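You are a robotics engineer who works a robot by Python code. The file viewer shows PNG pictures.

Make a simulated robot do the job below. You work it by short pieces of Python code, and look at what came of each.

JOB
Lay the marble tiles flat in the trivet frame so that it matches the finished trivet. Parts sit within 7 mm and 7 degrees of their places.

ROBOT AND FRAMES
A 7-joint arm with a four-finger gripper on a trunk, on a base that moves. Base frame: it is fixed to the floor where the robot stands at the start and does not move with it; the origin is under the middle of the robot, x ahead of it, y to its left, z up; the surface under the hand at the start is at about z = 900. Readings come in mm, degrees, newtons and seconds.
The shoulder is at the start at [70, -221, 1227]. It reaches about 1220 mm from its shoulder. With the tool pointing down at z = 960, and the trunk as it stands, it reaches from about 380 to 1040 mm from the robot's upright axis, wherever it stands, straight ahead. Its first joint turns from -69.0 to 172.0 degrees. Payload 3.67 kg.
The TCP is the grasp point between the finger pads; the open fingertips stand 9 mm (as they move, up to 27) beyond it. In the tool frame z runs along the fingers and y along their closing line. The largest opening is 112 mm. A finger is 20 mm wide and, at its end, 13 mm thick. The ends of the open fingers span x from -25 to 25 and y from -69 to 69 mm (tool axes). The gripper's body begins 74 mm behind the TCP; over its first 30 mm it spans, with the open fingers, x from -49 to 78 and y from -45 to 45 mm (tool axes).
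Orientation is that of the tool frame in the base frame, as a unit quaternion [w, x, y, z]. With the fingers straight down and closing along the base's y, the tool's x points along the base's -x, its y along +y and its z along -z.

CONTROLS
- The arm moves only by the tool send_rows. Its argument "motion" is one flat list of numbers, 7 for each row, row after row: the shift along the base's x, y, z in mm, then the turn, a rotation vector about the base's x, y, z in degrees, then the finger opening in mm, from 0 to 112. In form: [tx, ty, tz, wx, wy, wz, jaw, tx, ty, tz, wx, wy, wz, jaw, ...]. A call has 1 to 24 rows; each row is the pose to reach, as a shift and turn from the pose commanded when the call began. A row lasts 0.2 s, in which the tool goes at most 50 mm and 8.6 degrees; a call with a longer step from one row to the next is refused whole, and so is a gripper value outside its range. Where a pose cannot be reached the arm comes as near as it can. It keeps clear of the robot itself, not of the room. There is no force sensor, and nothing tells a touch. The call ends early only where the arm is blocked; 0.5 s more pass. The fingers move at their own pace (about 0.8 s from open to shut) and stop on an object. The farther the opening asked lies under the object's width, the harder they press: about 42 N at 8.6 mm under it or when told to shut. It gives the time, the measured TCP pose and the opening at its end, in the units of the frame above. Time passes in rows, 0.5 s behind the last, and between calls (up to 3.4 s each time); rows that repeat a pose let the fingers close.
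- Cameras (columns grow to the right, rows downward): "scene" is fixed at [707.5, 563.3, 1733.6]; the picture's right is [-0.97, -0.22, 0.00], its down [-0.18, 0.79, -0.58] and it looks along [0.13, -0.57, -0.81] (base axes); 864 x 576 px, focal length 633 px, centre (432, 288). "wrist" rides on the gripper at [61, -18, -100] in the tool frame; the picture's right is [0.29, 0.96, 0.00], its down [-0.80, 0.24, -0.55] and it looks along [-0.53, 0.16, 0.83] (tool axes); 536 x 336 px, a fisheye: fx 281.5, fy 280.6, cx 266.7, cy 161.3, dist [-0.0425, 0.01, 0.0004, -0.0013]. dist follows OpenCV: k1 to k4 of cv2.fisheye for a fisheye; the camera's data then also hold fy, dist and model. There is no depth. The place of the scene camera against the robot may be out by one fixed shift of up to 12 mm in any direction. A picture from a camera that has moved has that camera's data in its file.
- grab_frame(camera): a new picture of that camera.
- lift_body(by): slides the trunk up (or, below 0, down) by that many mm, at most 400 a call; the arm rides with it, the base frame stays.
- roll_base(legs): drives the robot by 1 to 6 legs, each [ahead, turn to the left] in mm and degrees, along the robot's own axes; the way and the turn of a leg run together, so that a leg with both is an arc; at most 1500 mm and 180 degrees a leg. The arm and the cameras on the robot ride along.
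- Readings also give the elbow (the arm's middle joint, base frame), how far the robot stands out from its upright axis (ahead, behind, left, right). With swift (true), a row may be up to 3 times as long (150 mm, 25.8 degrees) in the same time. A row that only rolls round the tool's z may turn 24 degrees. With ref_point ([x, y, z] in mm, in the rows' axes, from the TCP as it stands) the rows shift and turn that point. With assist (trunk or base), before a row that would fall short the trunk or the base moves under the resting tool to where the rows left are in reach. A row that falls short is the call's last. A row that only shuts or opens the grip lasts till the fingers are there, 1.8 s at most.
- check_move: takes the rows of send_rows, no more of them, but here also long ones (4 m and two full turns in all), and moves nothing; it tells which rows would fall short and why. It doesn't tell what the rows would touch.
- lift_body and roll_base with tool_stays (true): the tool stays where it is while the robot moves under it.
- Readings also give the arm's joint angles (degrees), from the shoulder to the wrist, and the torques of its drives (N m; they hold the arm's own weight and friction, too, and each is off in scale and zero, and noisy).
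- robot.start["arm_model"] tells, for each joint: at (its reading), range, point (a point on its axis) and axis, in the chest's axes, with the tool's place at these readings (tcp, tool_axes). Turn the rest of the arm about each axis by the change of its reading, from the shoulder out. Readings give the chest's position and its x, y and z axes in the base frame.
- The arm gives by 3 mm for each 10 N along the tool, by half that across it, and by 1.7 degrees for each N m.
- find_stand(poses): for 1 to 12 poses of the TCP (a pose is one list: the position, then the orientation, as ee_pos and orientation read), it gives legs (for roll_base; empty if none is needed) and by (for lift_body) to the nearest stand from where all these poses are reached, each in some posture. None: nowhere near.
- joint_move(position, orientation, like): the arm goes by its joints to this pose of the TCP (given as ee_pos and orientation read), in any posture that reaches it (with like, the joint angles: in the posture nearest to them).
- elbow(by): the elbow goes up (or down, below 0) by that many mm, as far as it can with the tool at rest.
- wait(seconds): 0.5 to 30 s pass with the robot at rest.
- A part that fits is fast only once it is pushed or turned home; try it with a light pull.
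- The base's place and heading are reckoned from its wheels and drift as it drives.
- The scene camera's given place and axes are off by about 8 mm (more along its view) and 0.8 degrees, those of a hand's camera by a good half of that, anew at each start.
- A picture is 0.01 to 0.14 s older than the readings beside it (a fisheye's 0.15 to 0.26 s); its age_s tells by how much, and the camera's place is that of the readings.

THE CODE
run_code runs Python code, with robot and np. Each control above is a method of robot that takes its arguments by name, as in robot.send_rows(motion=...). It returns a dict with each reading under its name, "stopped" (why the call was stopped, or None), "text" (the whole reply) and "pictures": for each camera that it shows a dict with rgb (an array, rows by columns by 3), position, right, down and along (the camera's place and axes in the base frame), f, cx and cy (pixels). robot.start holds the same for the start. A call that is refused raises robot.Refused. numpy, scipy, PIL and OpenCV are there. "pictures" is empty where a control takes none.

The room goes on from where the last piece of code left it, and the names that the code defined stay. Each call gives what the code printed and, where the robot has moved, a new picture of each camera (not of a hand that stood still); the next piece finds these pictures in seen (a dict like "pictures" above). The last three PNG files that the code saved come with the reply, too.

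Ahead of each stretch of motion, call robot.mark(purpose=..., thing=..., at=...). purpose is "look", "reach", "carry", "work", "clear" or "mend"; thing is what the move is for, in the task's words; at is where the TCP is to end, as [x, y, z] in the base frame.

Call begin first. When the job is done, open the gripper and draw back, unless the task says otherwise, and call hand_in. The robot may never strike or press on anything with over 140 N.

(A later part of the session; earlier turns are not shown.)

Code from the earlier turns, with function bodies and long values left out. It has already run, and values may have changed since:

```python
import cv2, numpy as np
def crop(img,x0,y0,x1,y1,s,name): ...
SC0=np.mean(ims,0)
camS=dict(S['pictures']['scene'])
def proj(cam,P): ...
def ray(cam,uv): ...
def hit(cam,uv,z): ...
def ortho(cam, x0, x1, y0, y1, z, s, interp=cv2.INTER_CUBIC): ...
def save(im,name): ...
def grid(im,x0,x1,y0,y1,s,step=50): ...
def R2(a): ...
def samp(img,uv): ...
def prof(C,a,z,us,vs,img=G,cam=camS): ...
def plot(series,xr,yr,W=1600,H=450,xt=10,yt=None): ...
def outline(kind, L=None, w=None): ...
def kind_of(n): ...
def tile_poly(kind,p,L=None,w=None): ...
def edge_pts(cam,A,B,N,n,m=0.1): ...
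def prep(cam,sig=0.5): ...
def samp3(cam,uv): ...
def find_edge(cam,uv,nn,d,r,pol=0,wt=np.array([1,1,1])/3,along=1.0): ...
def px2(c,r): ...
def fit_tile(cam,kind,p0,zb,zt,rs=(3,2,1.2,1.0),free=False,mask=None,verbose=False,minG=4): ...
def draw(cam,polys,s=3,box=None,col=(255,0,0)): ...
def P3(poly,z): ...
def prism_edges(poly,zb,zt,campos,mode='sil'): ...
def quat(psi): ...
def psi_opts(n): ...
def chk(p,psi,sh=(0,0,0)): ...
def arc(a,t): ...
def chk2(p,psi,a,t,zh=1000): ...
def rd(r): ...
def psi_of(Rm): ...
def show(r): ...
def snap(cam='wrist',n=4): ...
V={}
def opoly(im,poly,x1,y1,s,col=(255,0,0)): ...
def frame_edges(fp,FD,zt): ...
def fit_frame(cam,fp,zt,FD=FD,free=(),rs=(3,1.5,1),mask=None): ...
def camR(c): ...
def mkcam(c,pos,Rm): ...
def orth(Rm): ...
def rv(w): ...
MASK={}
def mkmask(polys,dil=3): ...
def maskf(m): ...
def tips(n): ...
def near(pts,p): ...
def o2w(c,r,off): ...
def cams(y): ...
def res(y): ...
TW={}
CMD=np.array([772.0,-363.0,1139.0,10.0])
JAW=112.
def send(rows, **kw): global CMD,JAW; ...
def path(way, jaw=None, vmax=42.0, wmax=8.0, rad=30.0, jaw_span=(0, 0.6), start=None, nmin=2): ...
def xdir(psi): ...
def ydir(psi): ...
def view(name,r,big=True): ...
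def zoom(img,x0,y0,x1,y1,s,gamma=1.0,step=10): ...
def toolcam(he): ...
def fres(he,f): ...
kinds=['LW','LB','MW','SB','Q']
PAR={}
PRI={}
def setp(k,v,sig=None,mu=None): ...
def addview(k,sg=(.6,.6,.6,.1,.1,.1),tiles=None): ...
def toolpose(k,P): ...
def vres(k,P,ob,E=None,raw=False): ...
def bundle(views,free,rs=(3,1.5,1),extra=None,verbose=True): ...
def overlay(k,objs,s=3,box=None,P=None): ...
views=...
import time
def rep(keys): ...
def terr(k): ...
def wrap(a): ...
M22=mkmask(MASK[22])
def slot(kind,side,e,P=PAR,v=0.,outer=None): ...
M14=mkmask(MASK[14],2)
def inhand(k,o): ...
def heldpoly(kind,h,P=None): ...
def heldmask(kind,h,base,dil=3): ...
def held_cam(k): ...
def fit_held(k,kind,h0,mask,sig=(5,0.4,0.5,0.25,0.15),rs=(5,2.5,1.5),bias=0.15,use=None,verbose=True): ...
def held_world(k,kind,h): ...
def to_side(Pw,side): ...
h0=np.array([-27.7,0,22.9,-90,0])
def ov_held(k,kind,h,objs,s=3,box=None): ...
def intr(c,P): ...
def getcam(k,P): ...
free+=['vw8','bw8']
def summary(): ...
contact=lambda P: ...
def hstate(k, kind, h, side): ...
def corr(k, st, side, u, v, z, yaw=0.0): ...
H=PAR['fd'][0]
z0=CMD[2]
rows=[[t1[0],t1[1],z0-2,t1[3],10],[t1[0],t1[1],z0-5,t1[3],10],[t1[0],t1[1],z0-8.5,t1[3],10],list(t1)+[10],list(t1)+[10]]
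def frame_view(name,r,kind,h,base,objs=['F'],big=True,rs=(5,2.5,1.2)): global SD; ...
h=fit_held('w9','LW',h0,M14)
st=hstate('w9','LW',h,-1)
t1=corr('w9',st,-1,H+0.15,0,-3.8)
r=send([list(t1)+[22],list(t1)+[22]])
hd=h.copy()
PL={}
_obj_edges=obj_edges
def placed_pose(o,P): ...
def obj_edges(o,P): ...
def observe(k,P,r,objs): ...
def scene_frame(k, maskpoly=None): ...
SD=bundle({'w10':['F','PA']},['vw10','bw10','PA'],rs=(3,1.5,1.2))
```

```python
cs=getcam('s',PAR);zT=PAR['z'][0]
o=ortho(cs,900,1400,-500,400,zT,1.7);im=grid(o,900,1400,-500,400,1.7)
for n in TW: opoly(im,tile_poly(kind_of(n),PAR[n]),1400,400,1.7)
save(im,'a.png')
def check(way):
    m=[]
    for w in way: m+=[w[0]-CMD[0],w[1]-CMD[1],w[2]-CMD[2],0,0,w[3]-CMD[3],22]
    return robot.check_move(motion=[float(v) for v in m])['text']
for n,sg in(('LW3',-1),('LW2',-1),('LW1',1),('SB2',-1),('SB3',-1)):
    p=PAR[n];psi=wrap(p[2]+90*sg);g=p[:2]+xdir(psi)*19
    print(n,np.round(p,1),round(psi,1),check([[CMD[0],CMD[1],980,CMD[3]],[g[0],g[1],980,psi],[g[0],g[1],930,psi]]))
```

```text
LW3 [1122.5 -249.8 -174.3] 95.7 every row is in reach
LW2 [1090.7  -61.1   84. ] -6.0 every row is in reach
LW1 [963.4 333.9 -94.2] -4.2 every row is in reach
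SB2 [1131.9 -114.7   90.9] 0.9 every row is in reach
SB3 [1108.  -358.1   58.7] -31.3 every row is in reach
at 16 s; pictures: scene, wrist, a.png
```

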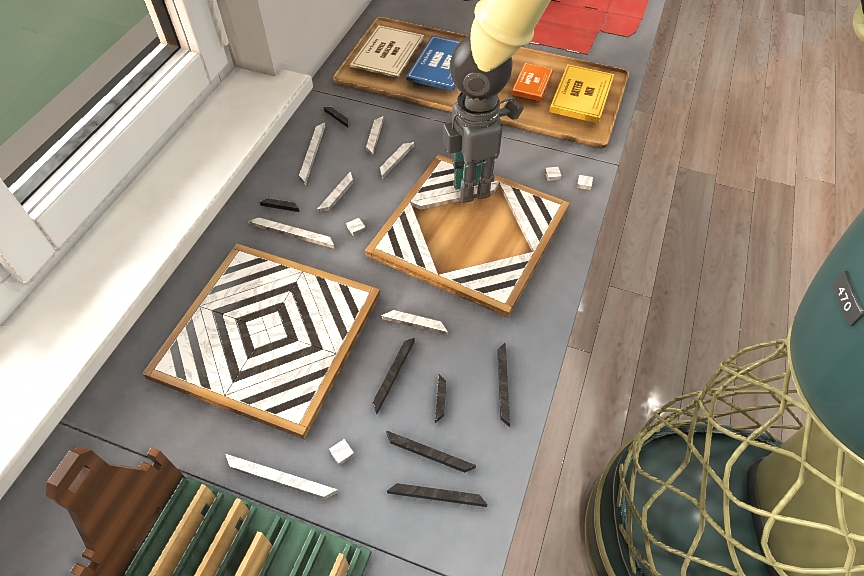

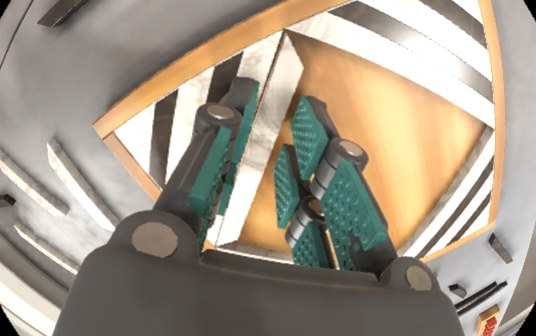

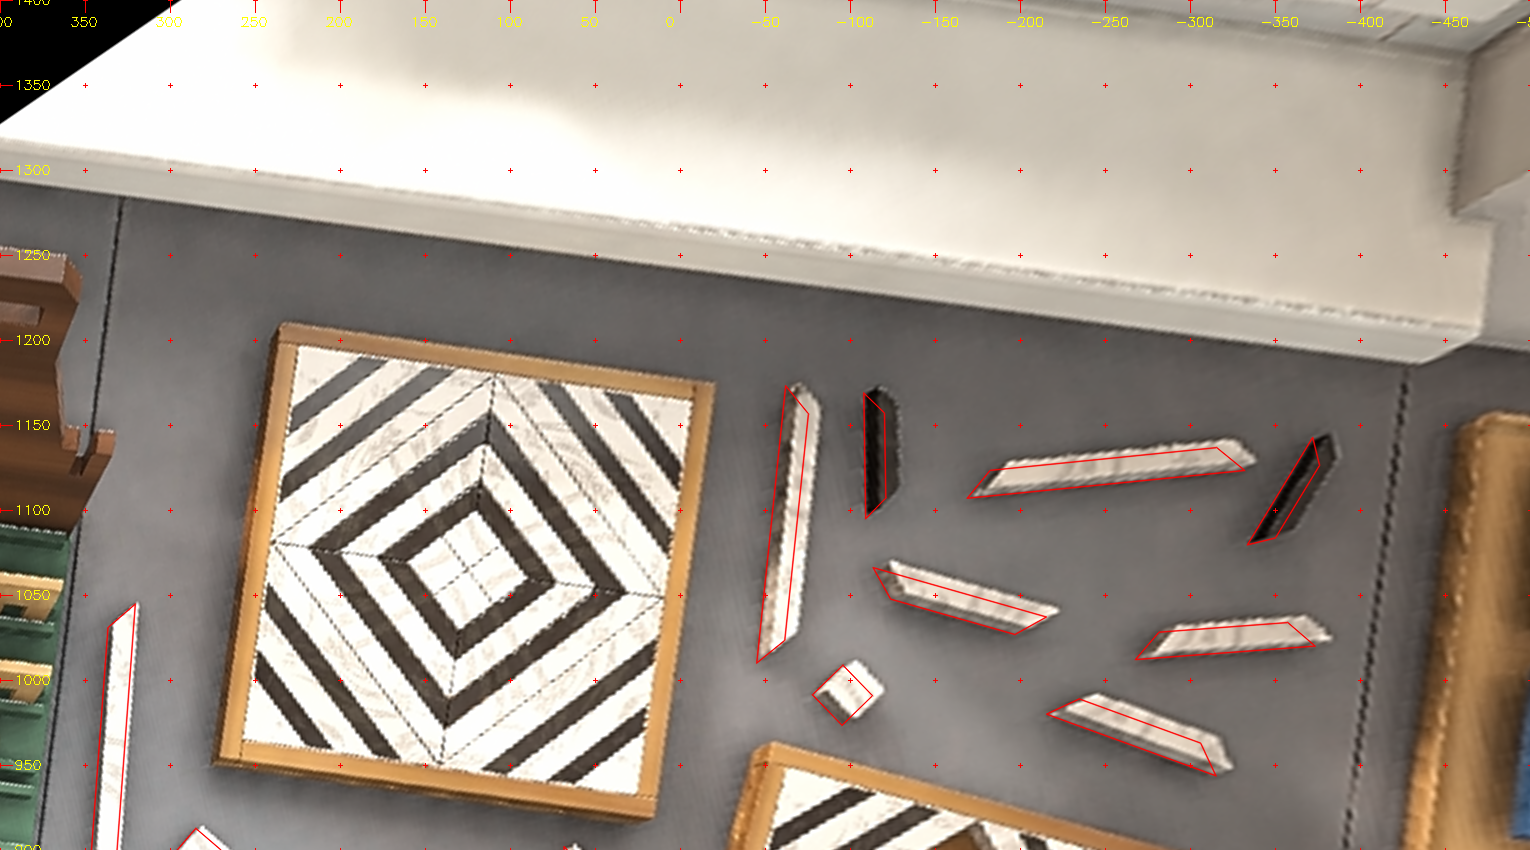

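```python
def path(way,jaw=None,vmax=44.,wmax=8.2,rad=30.,jaw_span=(0,0.6),start=None,nmin=2,hold=0,j0=None,ease=2.4):
    W=[np.array(CMD if start is None else start,float)[:4]]+[np.array(w,float) for w in way]
    pts=[W[0]]
    for i in range(1,len(W)-1):
        a,b,c=W[i-1],W[i],W[i+1];l1=np.linalg.norm((b-a)[:3]);l2=np.linalg.norm((c-b)[:3])
        p=b+(a-b)*min(0.5,rad/max(l1,1e-6));q=b+(c-b)*min(0.5,rad/max(l2,1e-6))
        for t in np.linspace(0,1,12): pts.append((1-t)**2*p+2*t*(1-t)*b+t*t*q)
    pts.append(W[-1]);pts=np.array(pts)
    d=np.maximum(np.linalg.norm(np.diff(pts[:,:3],axis=0),axis=1)/vmax,np.abs(np.diff(pts[:,3]))/wmax)+1e-9
    s=np.r_[0,np.cumsum(d)];Ltot=s[-1];n=nmin
    while True:
        k=np.arange(n)+.5;v=np.minimum(1,np.minimum(k/1.5,((n-k)/ease)**1.5))
        if v.sum()>=Ltot: break
        n+=1
    ss=np.cumsum(v)/v.sum()*Ltot
    rows=np.stack([np.interp(ss,s,pts[:,i]) for i in range(4)],1);rows[-1]=W[-1]
    j0=JAW if j0 is None else j0;j1=j0 if jaw is None else jaw
    # the opening changes in steps of 3 mm or more
    f=np.clip((np.arange(1,n+1)/n-jaw_span[0])/(jaw_span[1]-jaw_span[0]),0,1);J=[];last=j0
    for ff in f:
        j=j0+(j1-j0)*ff
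        if abs(j-last)>=4 and abs(j1-j)>=4 or ff>=1: last=j
        J.append(last)
    out=[list(rw)+[j] for rw,j in zip(rows,J)]
    return out+[list(out[-1]) for i in range(hold)]
def side_rows(k,side,uz,jaw,v=None):
    # rows for TCP at given u (side frame) and dz from the pose of view k
    p=toolpose(k,PAR)[0];q=to_side(p,side);Rs=R2(PAR['fp'][2]+90*side);c=V[k]['cmd'];out=[]
    for i,(u,dz) in enumerate(uz):
        d=Rs@np.array([u-q[0],0 if v is None else v[i]]);out.append([c[0]+d[0],c[1]+d[1],c[2]+dz,c[3],jaw])
    return out
print(to_side(toolpose('w10',PAR)[0],-1))
us=H-PAR['dLW'][1]-10.9-13
rows=side_rows('w10',-1,[(64,1),(48,1),(us-4.5,0),(us-5,-5.5),(us-2.5,-7),(us+0.6,-7),(us+1.2,-7),(us-1,-4)],22)
robot.mark(purpose='work',thing='long white marble tile',at=[float(v) for v in rows[-2][:3]])
r=send(rows[:-1])
view('w11',r)
V['w11']['mask']=M22;addview('w11',(1.5,1.5,1.5,.12,.12,.2));V['w11']['skip']={'F':(19,),'PA':(0,)}
SD=bundle({'w11':['F']},['vw11','bw11'],rs=(5,2.5,1.2));print(terr('w11'),to_side(toolpose('w11',PAR)[0],-1),us)
p=PAR['LW3'];psi=wrap(p[2]-90);g=p[:2]+xdir(psi)*19
robot.mark(purpose='reach',thing='long white marble tile',at=[float(g[0]),float(g[1]),930])
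c=np.array(rows[-1][:4])
rows=path([[c[0],c[1],975,c[3]],[g[0],g[1],975,psi],[g[0],g[1],951,psi]],jaw=30,rad=22,hold=1);print(np.round(rows,1))
r=send(rows)
view('w12',r,False);save(cv2.resize(V['w12']['rgb'],None,fx=3,fy=3,interpolation=cv2.INTER_CUBIC),'a.png')
V['s12']=snap('scene');crop(np.clip(V['s12']['rgb'],0,255).astype(np.uint8),390,140,560,260,8,'b.png');print(scene_frame('s12')-PAR['fp'])
```

```text
[ 72.41077893 -27.00671478  29.3054276 ]
t 17.5 cmd [ 800.25 -182.44  937.     30.01] err [0.95 0.44 1.2  0.12] tilt [0. 0.] w 21.2 stop None
   J [140.4, 6.3, -6.2, 121.2, -2.8, -18.8, -26.3] tq [37.13, -1.33, -2.11, -10.32, -0.71, 0.23, 0.06] chest z 1226.9
w11 F:625/0.23
[ 0.97370631  1.01192888  0.19658252  0.19454713 -0.0251834  -0.12850384] [ 43.52101122 -26.85187068  20.84240263] 42.896232921385725
[[ 799.9 -181.8  950.4   30.    22. ]
 [ 821.6 -186.6  975.    34.5   22. ]
 [ 858.7 -196.7  975.    42.    22. ]
 [ 895.9 -206.8  975.    49.5   22. ]
 [ 933.  -216.8  975.    57.1   22. ]
 [ 970.1 -226.9  975.    64.6   22. ]
 [1007.3 -237.   975.    72.1   22. ]
 [1044.4 -247.   975.    79.6   30. ]
 [1081.5 -257.1  975.    87.1   30. ]
 [1118.6 -267.2  972.2   94.5   30. ]
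 [1124.4 -268.8  954.8   95.7   30. ]
 [1124.4 -268.8  951.    95.7   30. ]
 [1124.4 -268.8  951.    95.7   30. ]]
t 21.0 cmd [1124.42 -268.75  951.     95.73] err [-0.02  0.95 -1.5  -0.21] tilt [-0.24 -0.09] w 29.6 stop None
   J [118.2, 23.5, 10.6, 65.5, -25.3, -54.8, -86.5] tq [52.79, -7.69, 5.58, -15.4, -0.3, -0.09, 0.24] chest z 1227.8
[-0.01874894  0.00380785  0.01200537]
at 21 s; pictures: scene, wrist, w.png, a.png, b.png
```

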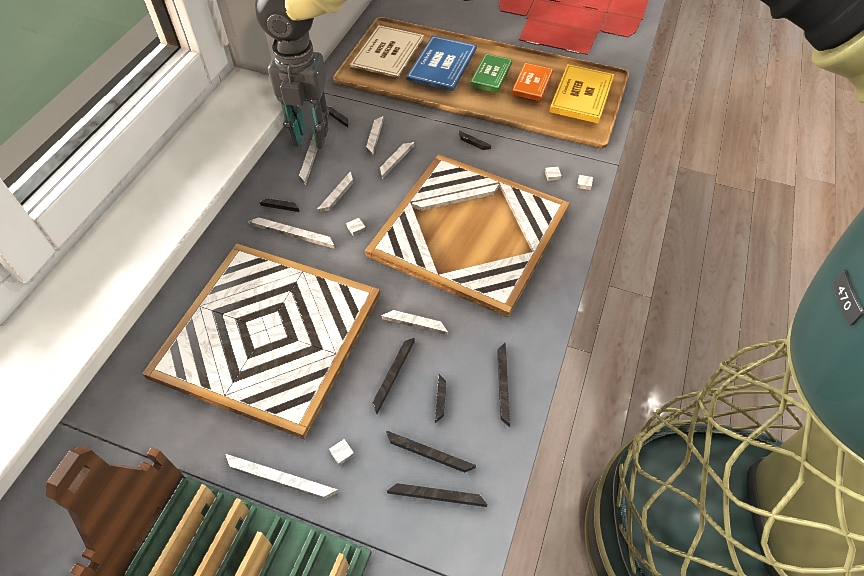

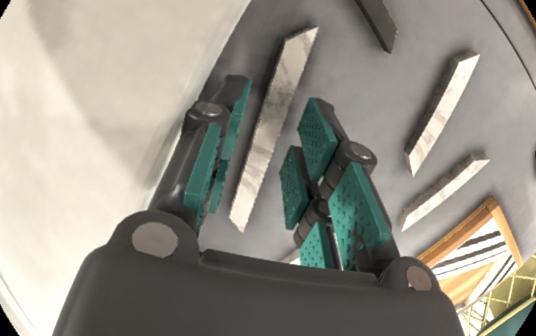

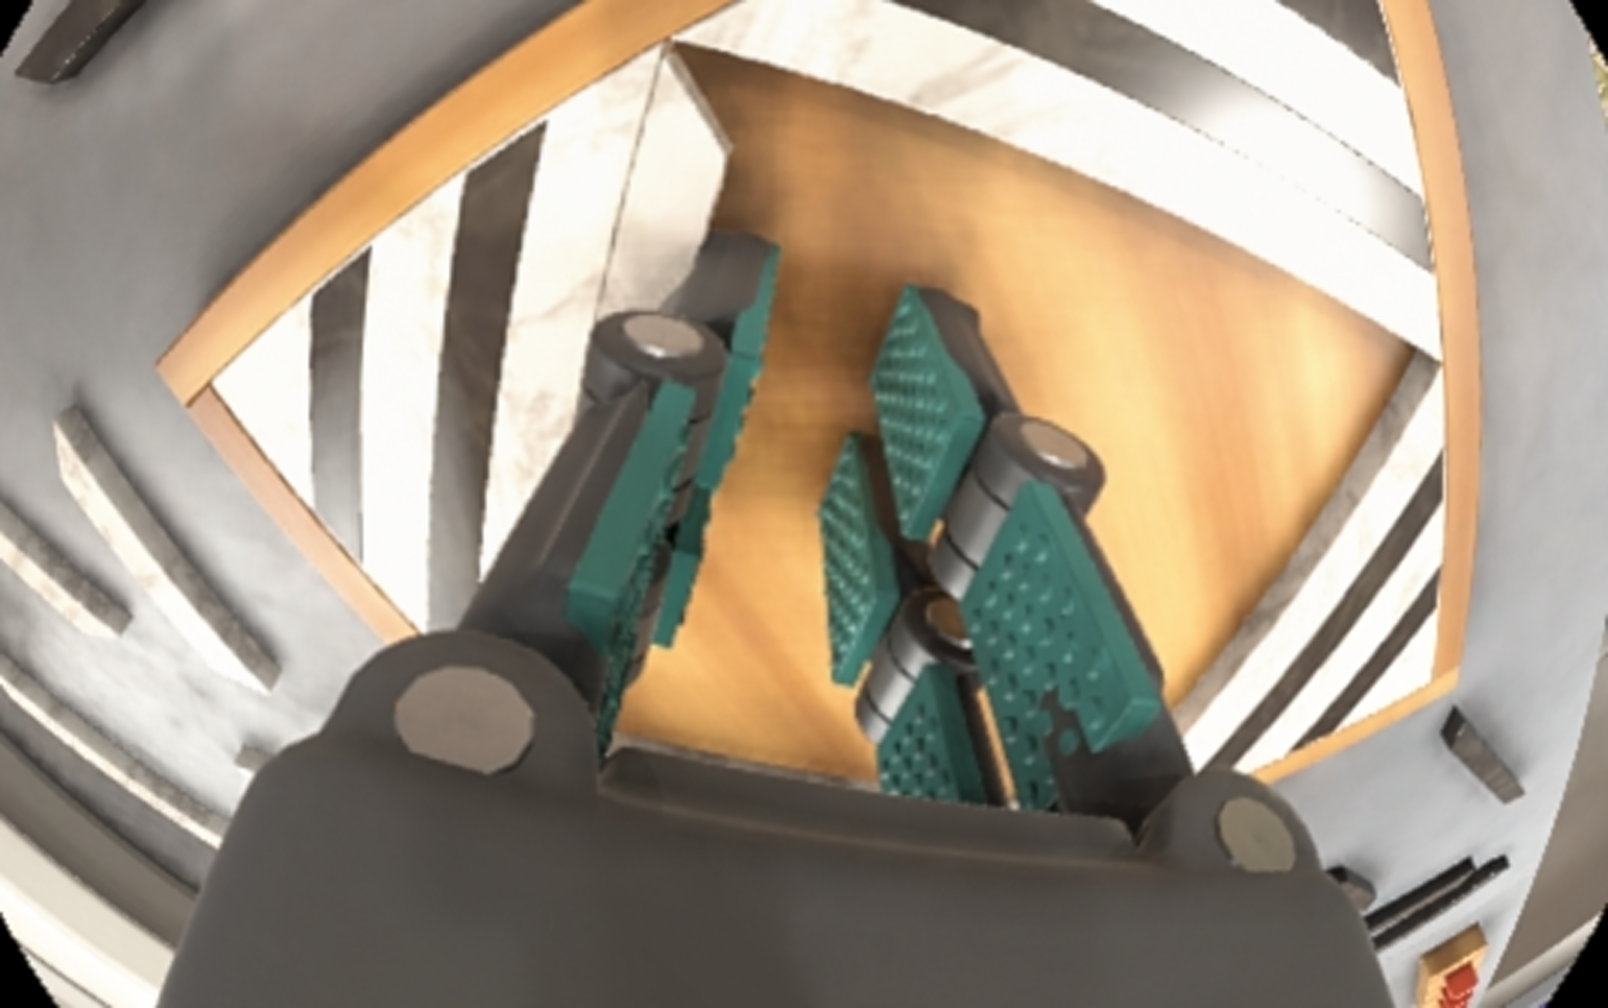

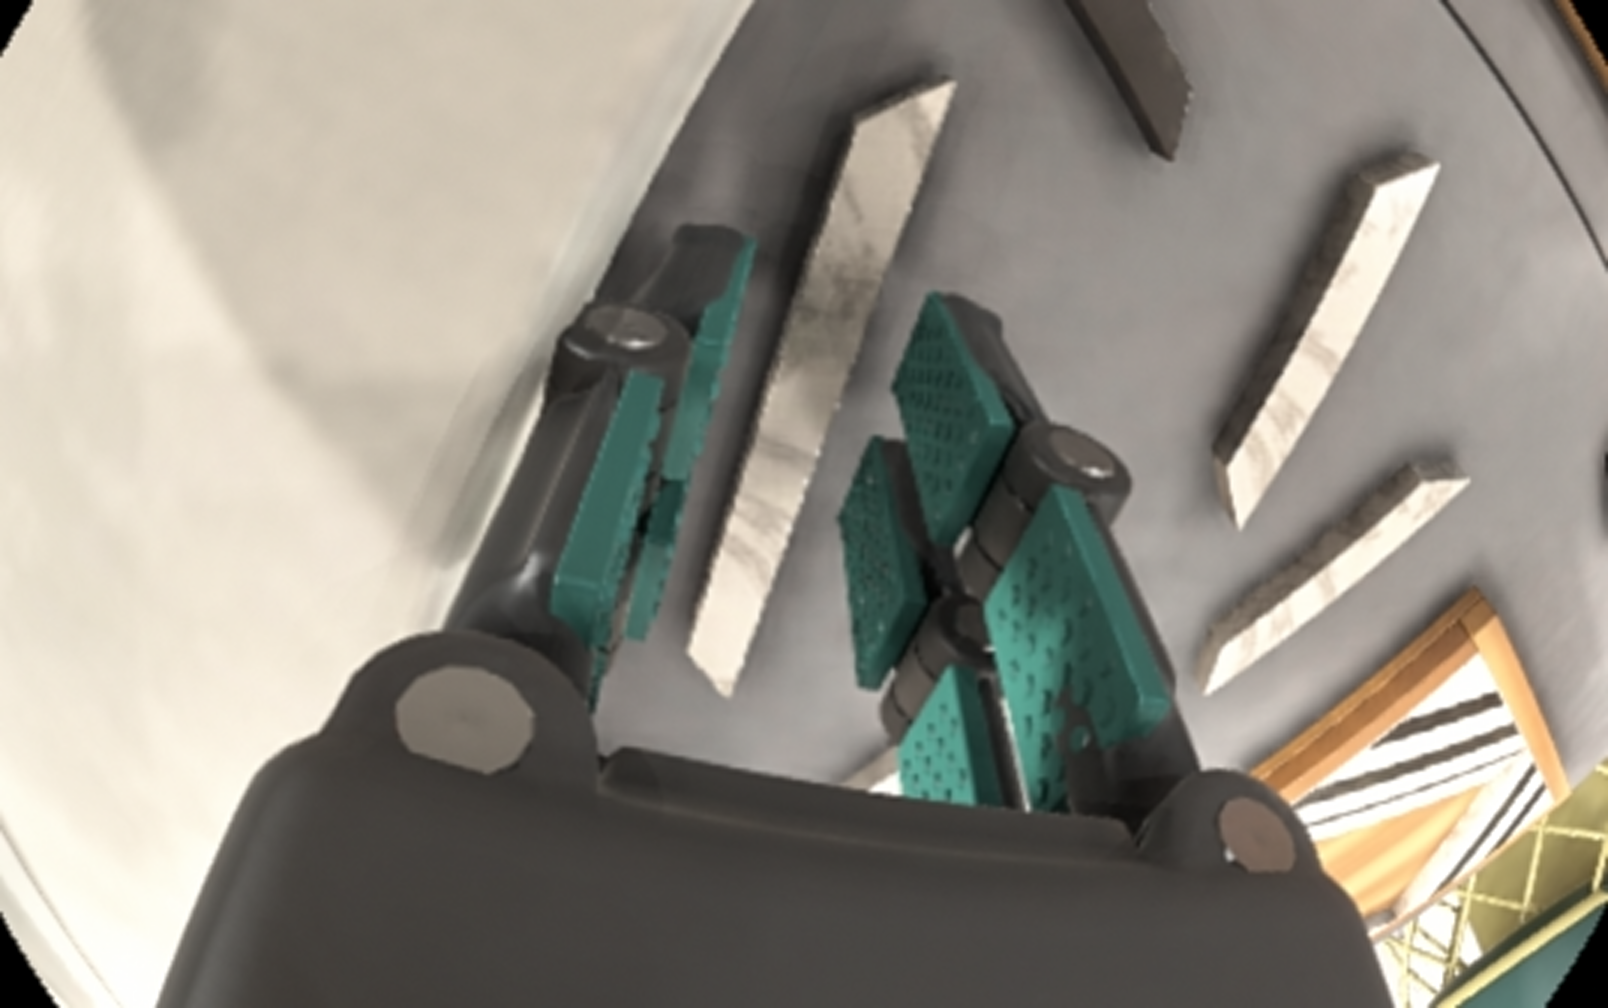

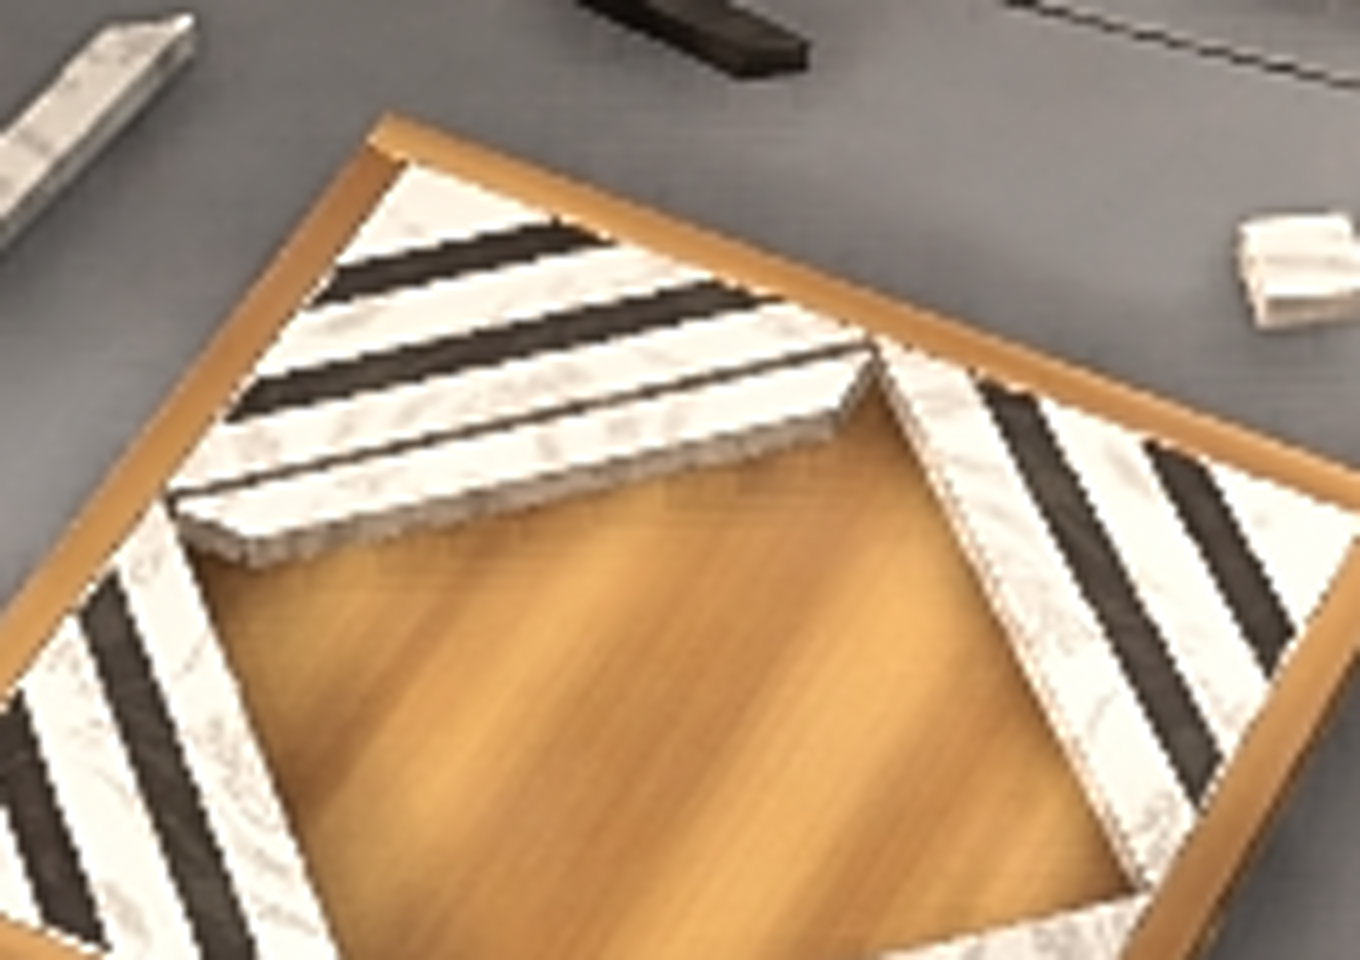

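```python
MASK[30]=[MASK[32][0]];M30=mkmask(MASK[30],5)
V['w12']['mask']=M30;addview('w12',(1.5,1.5,1.2,.15,.15,.2))
SD=bundle({'w12':['LW3','MW3','MW4','SB3']},['vw12','bw12'],rs=(8,4,2));print(terr('w12'))
views['w12']=['LW3','MW3','MW4','SB3','F'];V['w12']['skip']={'F':(4,9,14,19)};views['w9']=['F','SB4','MW4','MW3'];views['w11']=['F','SB4','MW4','MW3']
for k in('w6','w7','w4'): views.pop(k);free.remove('v'+k);free.remove('b'+k)
free.remove('LW24');free+=['vw12','bw12','vw9','bw9','vw11','bw11']
for k in('w9','w11','w12'): PRI['v'+k]=(np.zeros(6),np.array([.8,.8,.8,.1,.1,.12]))
t0=time.time();SD=bundle(views,free,rs=(2,1.2),extra=contact);print(time.time()-t0)
rep(['he','fg','sc','z','fp','fd','LW3']+['d'+k for k in kinds]+['v'+k for k in views if k!='s']);print(terr('w12'))
cw=getcam('w12',PAR);cs=getcam('s',PAR)
for z in (910,930,950,970,990):
    a=hit(cw,np.array([[752,0],[670,150],[600,285]])/3.,z);b=hit(cs,np.array([[311,92],[200,236]]),z);b2=hit(cs,np.array([[313,77],[200,220]]),z)
    f=lambda b,y:b[0,0]+(y-b[0,1])*(b[1,0]-b[0,0])/(b[1,1]-b[0,1])
    print(z,np.round(a[:,0],1),np.round(f(b,a[:,1]),1),np.round(f(b2,a[:,1]),1))
save(overlay('w12',views['w12']),'a.png')
```

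```text
w12 LW3:162/0.48 MW3:144/0.13 MW4:115/0.21 SB3:55/0.41
[ 3.33451169 -0.02646456 -1.6096486  -0.00742893 -0.11072997 -0.04165122]
s F:522/0.12 LW1:120/0.10 LW2:85/0.10 LW3:63/0.25 LW4:86/0.18 LB1:85/0.12 LB2:98/0.09 LB3:104/0.12 LB4:84/0.23 MW1:70/0.09 MW2:53/0.09 MW3:39/0.29 MW4:48/0.11 SB1:47/0.19 SB2:40/0.12 SB3:32/0.15 SB4:37/0.13 Q1:34/0.17 Q2:18/0.10 Q3:16/0.15 Q4:20/0.17
w0 LW4:97/0.13 Q3:26/0.17 Q4:15/0.14 SB4:35/0.12
w1 F:429/0.21 LW4:68/0.44 Q3:36/0.13 SB4:56/0.11 MW2:5/0.34 MW3:61/0.23 MW4:60/0.16 Q2:6/0.12
w2 F:368/0.16 LW4:184/0.51 Q4:69/0.16
w3 F:393/0.19 Q4:84/0.19 LW14:92/0.31
w5 F:237/0.18 LW34:77/0.27
w8 F:609/0.20 SB4:35/0.09 MW4:105/0.18
w12 LW3:156/0.28 MW3:144/0.11 MW4:115/0.10 SB3:56/0.19 F:179/0.12
w9 F:610/0.20 SB4:45/0.07 MW4:101/0.16 MW3:72/0.10
w11 F:634/0.23 SB4:16/0.10 MW4:111/0.14 MW3:43/0.12
20.690465927124023
he [ 4.05 -1.8  -5.86  0.01  0.04 -0.08] +- [0.22 0.15 0.58 0.04 0.05 0.06]
fg [15.   20.03  9.12 26.99  0.14] +- [0.08 0.14 0.49 0.56 0.12]
sc [  1.8  -11.06 -24.44   0.36   0.12   0.02] +- [1.43 1.53 1.49 0.06 0.04 0.08]
z [898.77   9.71  18.02] +- [0.69 0.22 0.23]
fp [ 802.13 -130.17   29.81] +- [0.37 0.4  0.07]
fd [ 80.76  95.19 107.34 122.85 134.91] +- [0.13 0.15 0.17 0.19 0.21]
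LW3 [1121.13 -249.44 -174.33] +- [0.6  0.53 0.1 ]
dLW [157.77  13.61] +- [0.31 0.08]
dLB [129.29  11.88] +- [0.48 0.18]
dMW [103.01  14.45] +- [0.3  0.12]
dSB [71.27 11.45] +- [0.51 0.2 ]
dQ [23.49 23.8 ] +- [0.11 0.1 ]
vw0 [ 3.35  2.95  0.52  0.05 -0.1   0.21] +- [0.75 0.77 0.57 0.09 0.08 0.1 ]
vw1 [ 1.89  1.57 -0.77  0.07  0.09  0.1 ] +- [0.46 0.4  0.44 0.07 0.07 0.06]
vw2 [0.87 0.65 0.3  0.04 0.03 0.09] +- [0.4  0.38 0.37 0.06 0.08 0.06]
vw3 [-0.86 -0.39  0.9  -0.04 -0.09 -0.04] +- [0.38 0.38 0.35 0.06 0.07 0.06]
vw5 [-0.44  0.42 -0.94  0.09  0.05 -0.  ] +- [0.47 0.53 0.37 0.06 0.09 0.08]
vw8 [0.08 0.54 0.15 0.02 0.01 0.05] +- [0.32 0.32 0.29 0.05 0.05 0.05]
vw12 [ 1.   -0.82 -0.05  0.02 -0.06  0.1 ] +- [0.63 0.5  0.35 0.08 0.05 0.07]
vw9 [ 0.81 -1.1   0.65 -0.03  0.01  0.03] +- [0.32 0.32 0.3  0.05 0.05 0.05]
vw11 [-0.5   0.36 -0.09 -0.02  0.01  0.04] +- [0.32 0.33 0.3  0.05 0.05 0.05]
[ 1.7956302   0.83545967 -1.45685368 -0.08895378 -0.12637499 -0.11023013]
910 [1159.2 1162.5 1166.3] [1186.2 1190.4 1194.4] [1204.8 1209.1 1213.1]
930 [1158.2 1161.1 1164.4] [1171.2 1174.8 1178.2] [1189.2 1192.9 1196.4]
950 [1157.3 1159.7 1162.5] [1156.1 1159.1 1162. ] [1173.6 1176.7 1179.7]
970 [1156.4 1158.3 1160.6] [1141.1 1143.5 1145.9] [1158.1 1160.6 1163. ]
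990 [1155.5 1157.  1158.7] [1126.  1127.9 1129.7] [1142.5 1144.4 1146.2]
at 21 s; pictures: a.png
```

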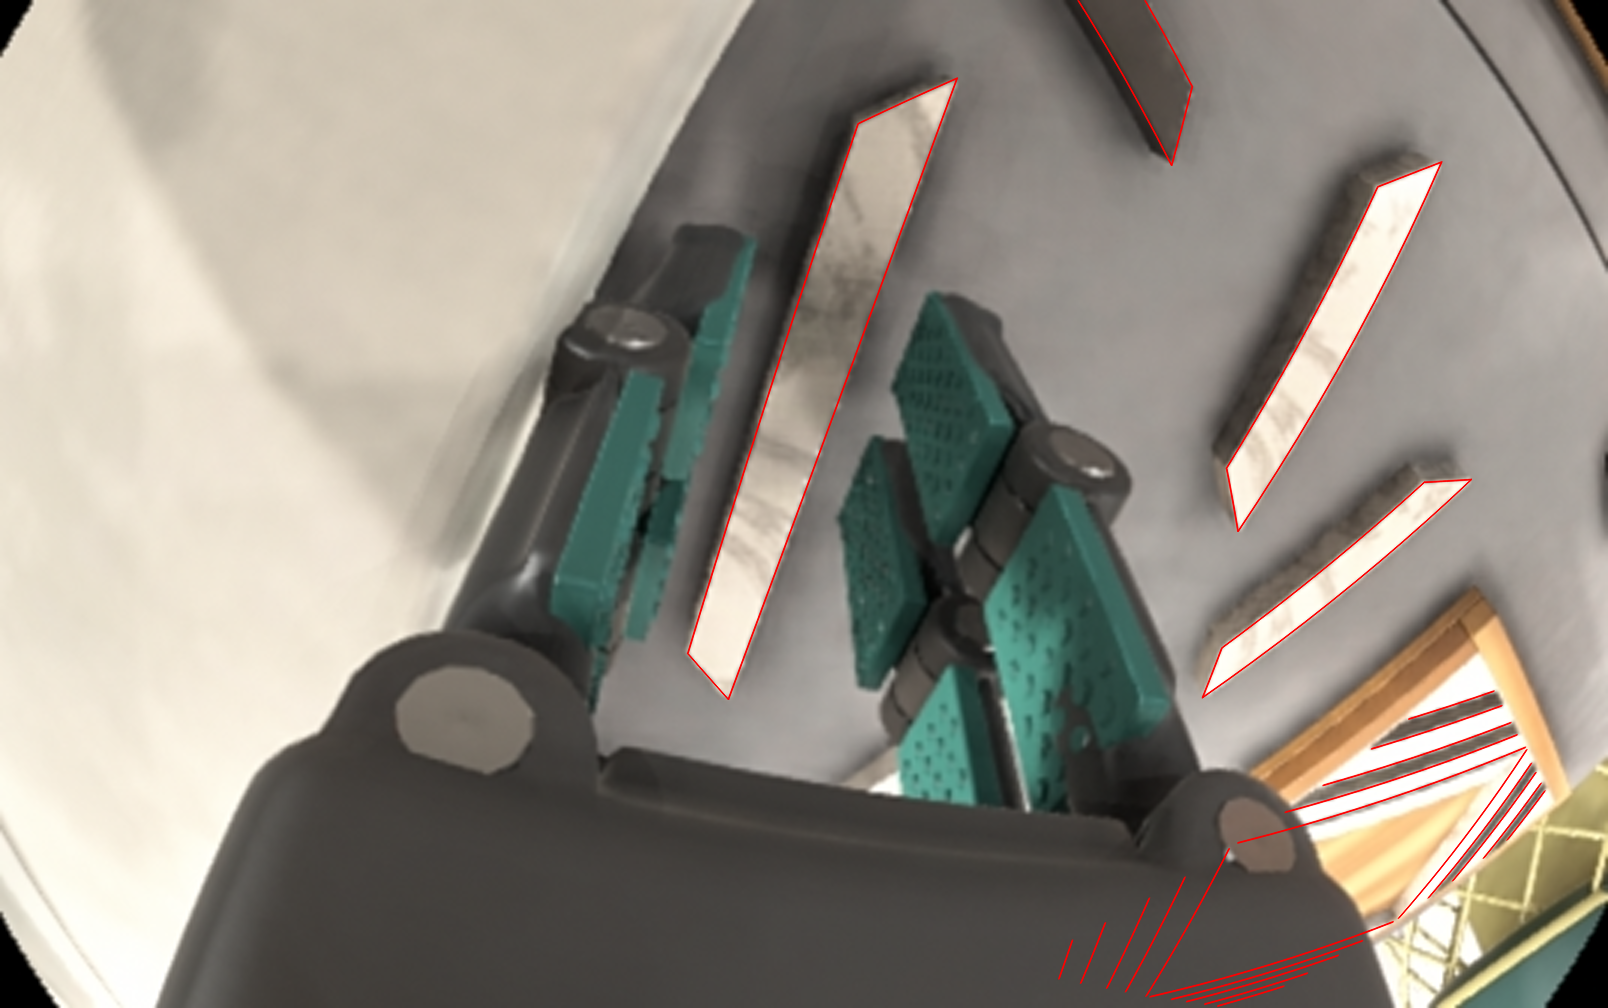

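```python
tc=toolcam(PAR['he'])
def onx(uv,x):
    d=ray(tc,np.array(uv)/3.-1/3);t=(x-tc['position'][0])/d[...,0];return np.round(tc['position']+d*t[...,None],1)
for x in(25,27): print('x',x,'knuckle22 L',onx([662,338],x),'R',onx([1052,446],x),'outer L',onx([590,338],x),'knuckle30 L',onx([622,325],x),onx([555,335],x))
for x in(25,28,31): print('base',x,onx([464,718],x),onx([1257,838],x))
print('link edge 22',onx([[580,395],[520,500],[460,622]],15),onx([[580,395],[520,500],[460,622]],22))
p=PAR['LW3'];psi=wrap(p[2]-90);g=p[:2]+xdir(psi)*19
a=hit(cw,np.array([[752,0],[670,150],[600,285]])/3.,949.5);print(a,(a[:,:2]-g)@np.stack([xdir(psi),ydir(psi)],1))
SILL=a.copy()
```

```text
x 25 knuckle22 L [ 25.  -23.6 -20. ] R [ 25.   24.7 -20. ] outer L [ 25.  -31.1 -24.4] knuckle30 L [ 25.  -28.5 -19.2] [ 25.  -34.7 -25.7]
x 27 knuckle22 L [ 27.  -23.5 -24.3] R [ 27.   22.5 -24.3] outer L [ 27.  -30.5 -28.5] knuckle30 L [ 27.  -28.  -23.5] [ 27.  -34.  -29.7]
base 25 [ 25.  -28.  -76.2] [ 25.   29.7 -76.3]
base 28 [ 28.  -27.4 -78.4] [ 28.   26.  -78.5]
base 31 [ 31.  -26.7 -80.6] [ 31.   22.3 -80.7]
link edge 22 [[ 15.  -31.6 -19.6]
 [ 15.  -32.7 -41.9]
 [ 15.  -33.1 -59.4]] [[ 22.  -30.  -31.6]
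 [ 22.  -30.9 -50.8]
 [ 22.  -31.3 -65.9]]
[[1157.34788571 -328.34500064  949.5       ]
 [1159.75317499 -306.4170263   949.5       ]
 [1162.55446871 -285.42985533  949.5       ]] [[ 63.09553489 -28.24233084]
 [ 41.5127053  -32.80335504]
 [ 20.90521547 -37.66544872]]
at 21 s; pictures: none, as the robot has not moved
```

```python
save(zoom(V['w12']['rgb'],120,0,270,215,6,1.0),'a.png')
save(zoom(V['s12']['rgb'],240,50,360,180,10,1.0),'b.png')
save(zoom(SC0,240,50,360,180,10,1.0),'c.png')
```

```text
at 21 s; pictures: a.png, b.png, c.png
```

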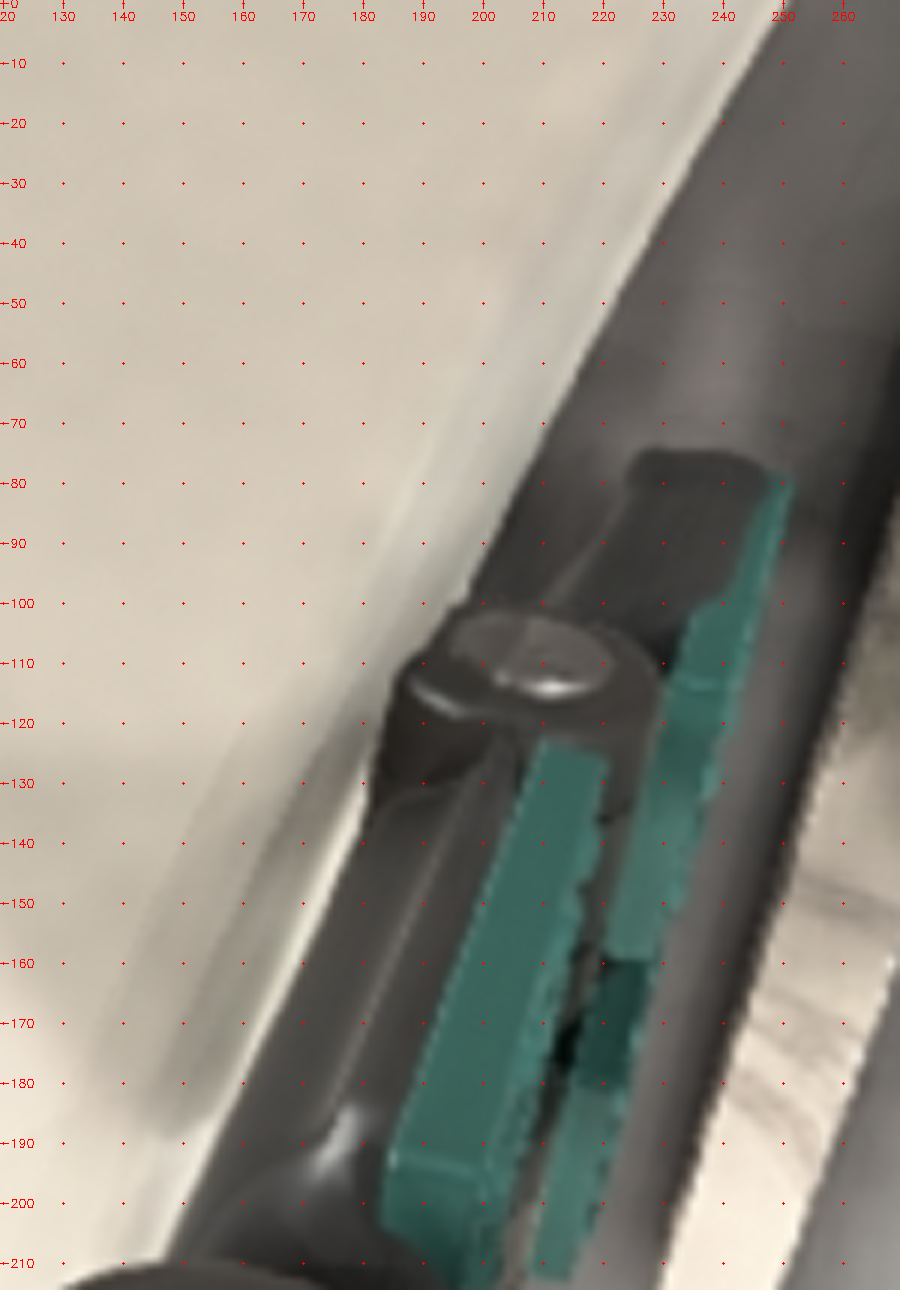

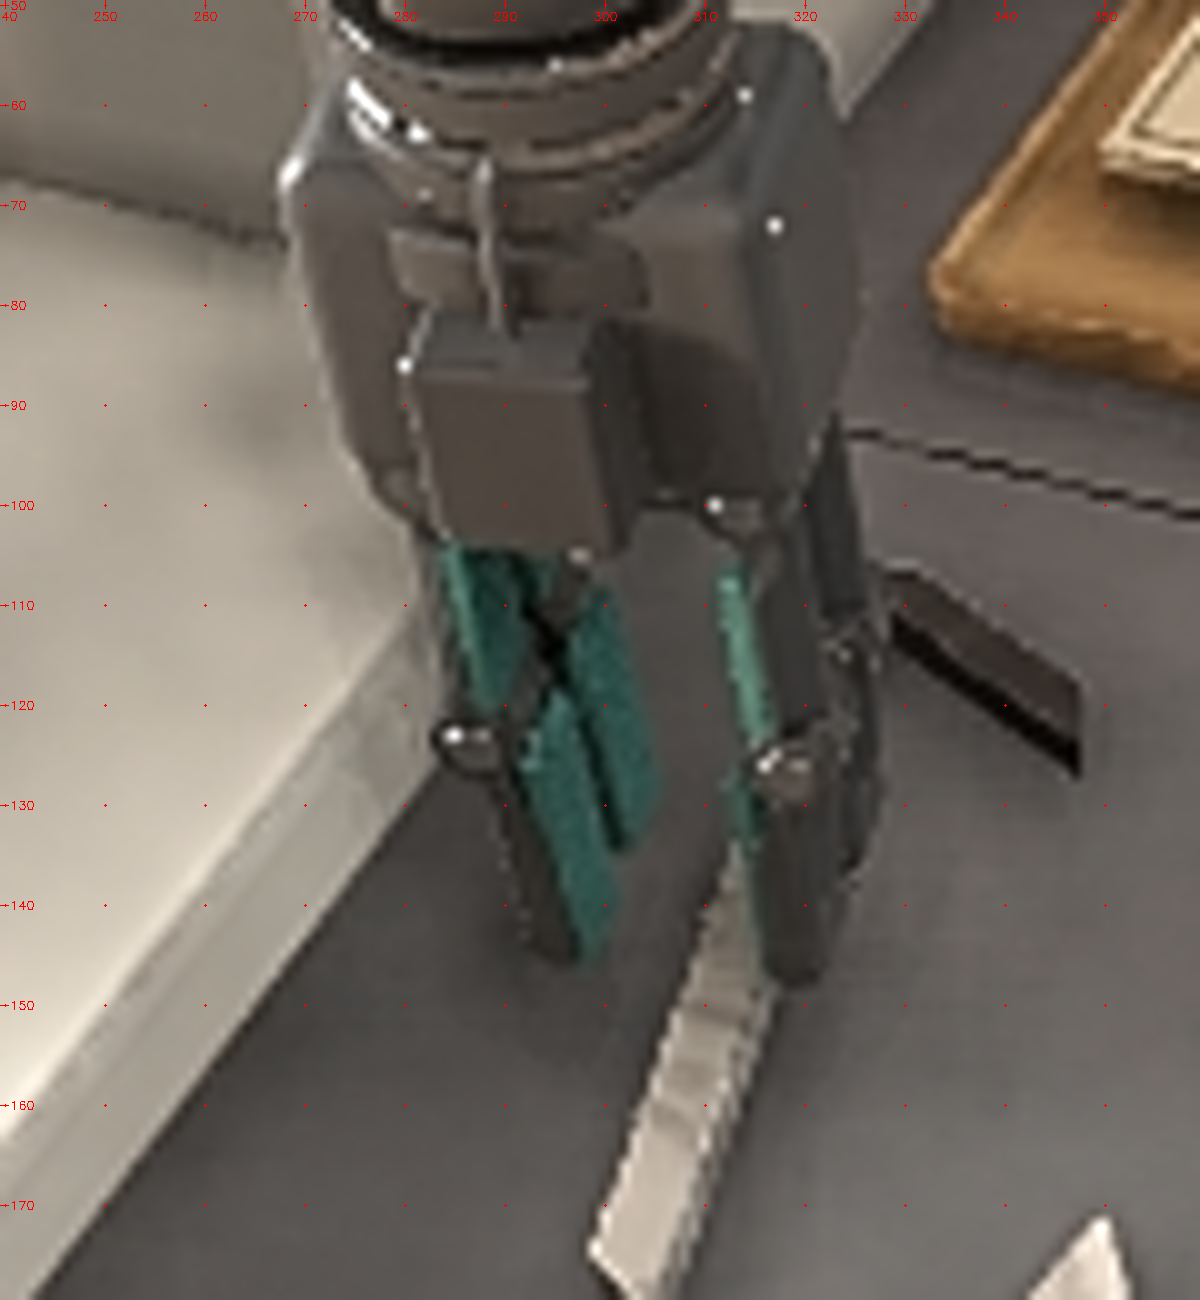

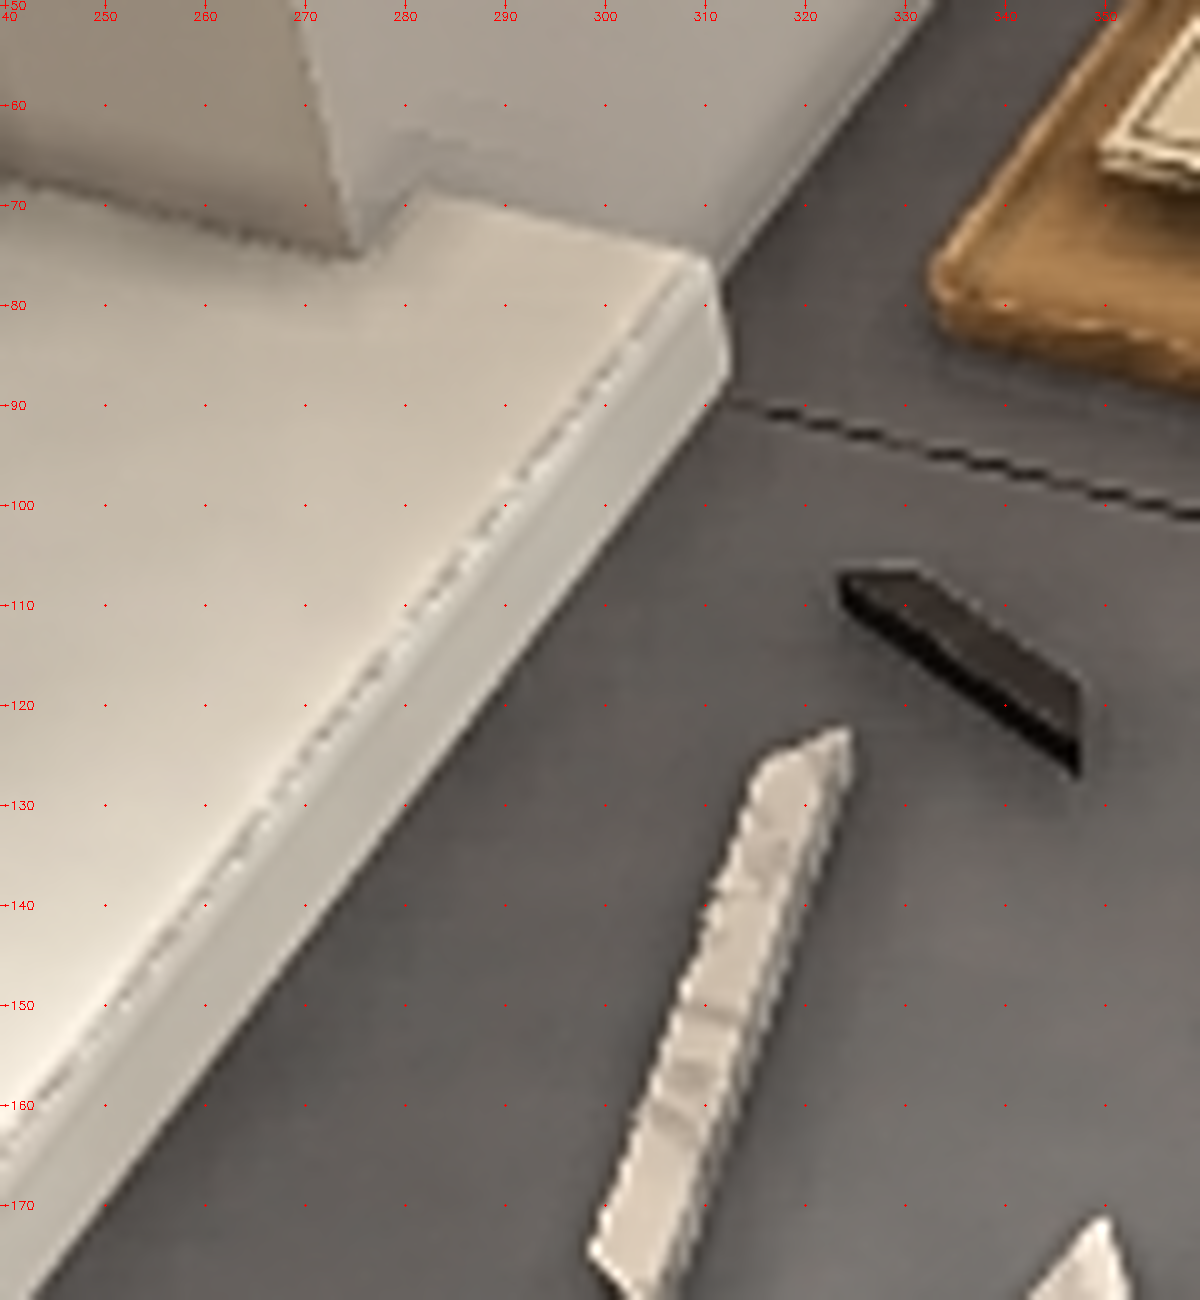

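```python
def grasp_target(k,n,psi_sign,off,overlap=4.3,side_shift=0.):
    p=PAR[n];psi=p[2]+90*psi_sign;psi=CMD[3]+wrap(psi-CMD[3]);g=p[:2]+xdir(psi)*off+ydir(psi)*side_shift
    e=terr(k);return np.array([g[0],g[1],PAR['z'][0]+PAR['z'][1]+27-overlap,psi])-e[:4]
tgt=grasp_target('w12','LW3',-1,10,side_shift=0.8);print(tgt-CMD)
z0=CMD[2]
mid=CMD+(tgt-CMD)*0.7
rows=[[mid[0],mid[1],z0-1,mid[3],21],[tgt[0],tgt[1],z0-5,tgt[3],21],[tgt[0],tgt[1],z0-12,tgt[3],21],[tgt[0],tgt[1],tgt[2]+1.5,tgt[3],21],list(tgt)+[21],list(tgt)+[9.5],list(tgt)+[9.5]]
r=send(rows)
view('w13',r);V['w13']['mask']=M14
h0=np.array([-10,0,22.7,90,0]);h=fit_held('w13','LW',h0,M14,sig=(5,.4,.8,.25,.15))
def ov_tool(k,kind,h,s=5,box=(190,0,340,270)):
    return draw(held_cam(k),[heldpoly(kind,h)[0]],s,box)
save(ov_tool('w13','LW',h),'a.png')
```

```text
[ -4.89225561   8.44211413 -18.3615409    0.03656213]
t 23.0 cmd [1119.53 -260.31  932.64   95.76] err [ 1.47 -0.19 -0.14 -0.25] tilt [-0.32 -0.02] w 14.1 stop None
   J [117.4, 23.2, 10.6, 66.4, -25.2, -53.3, -85.8] tq [52.2, -6.42, 6.58, -15.46, -0.25, -0.06, 0.13] chest z 1227.7
held [-9.84  0.01 24.03 90.02 -0.04] +- [0.1  0.05 0.22 0.06 0.14] [([-0.0, 1.0], 65, 0.01, 0.18), ([0.7, -0.7], 20, 0.02, 0.18), ([-0.7, -0.7], 11, 0.02, 0.16)]
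at 23 s; pictures: scene, wrist, w.png, a.png
```

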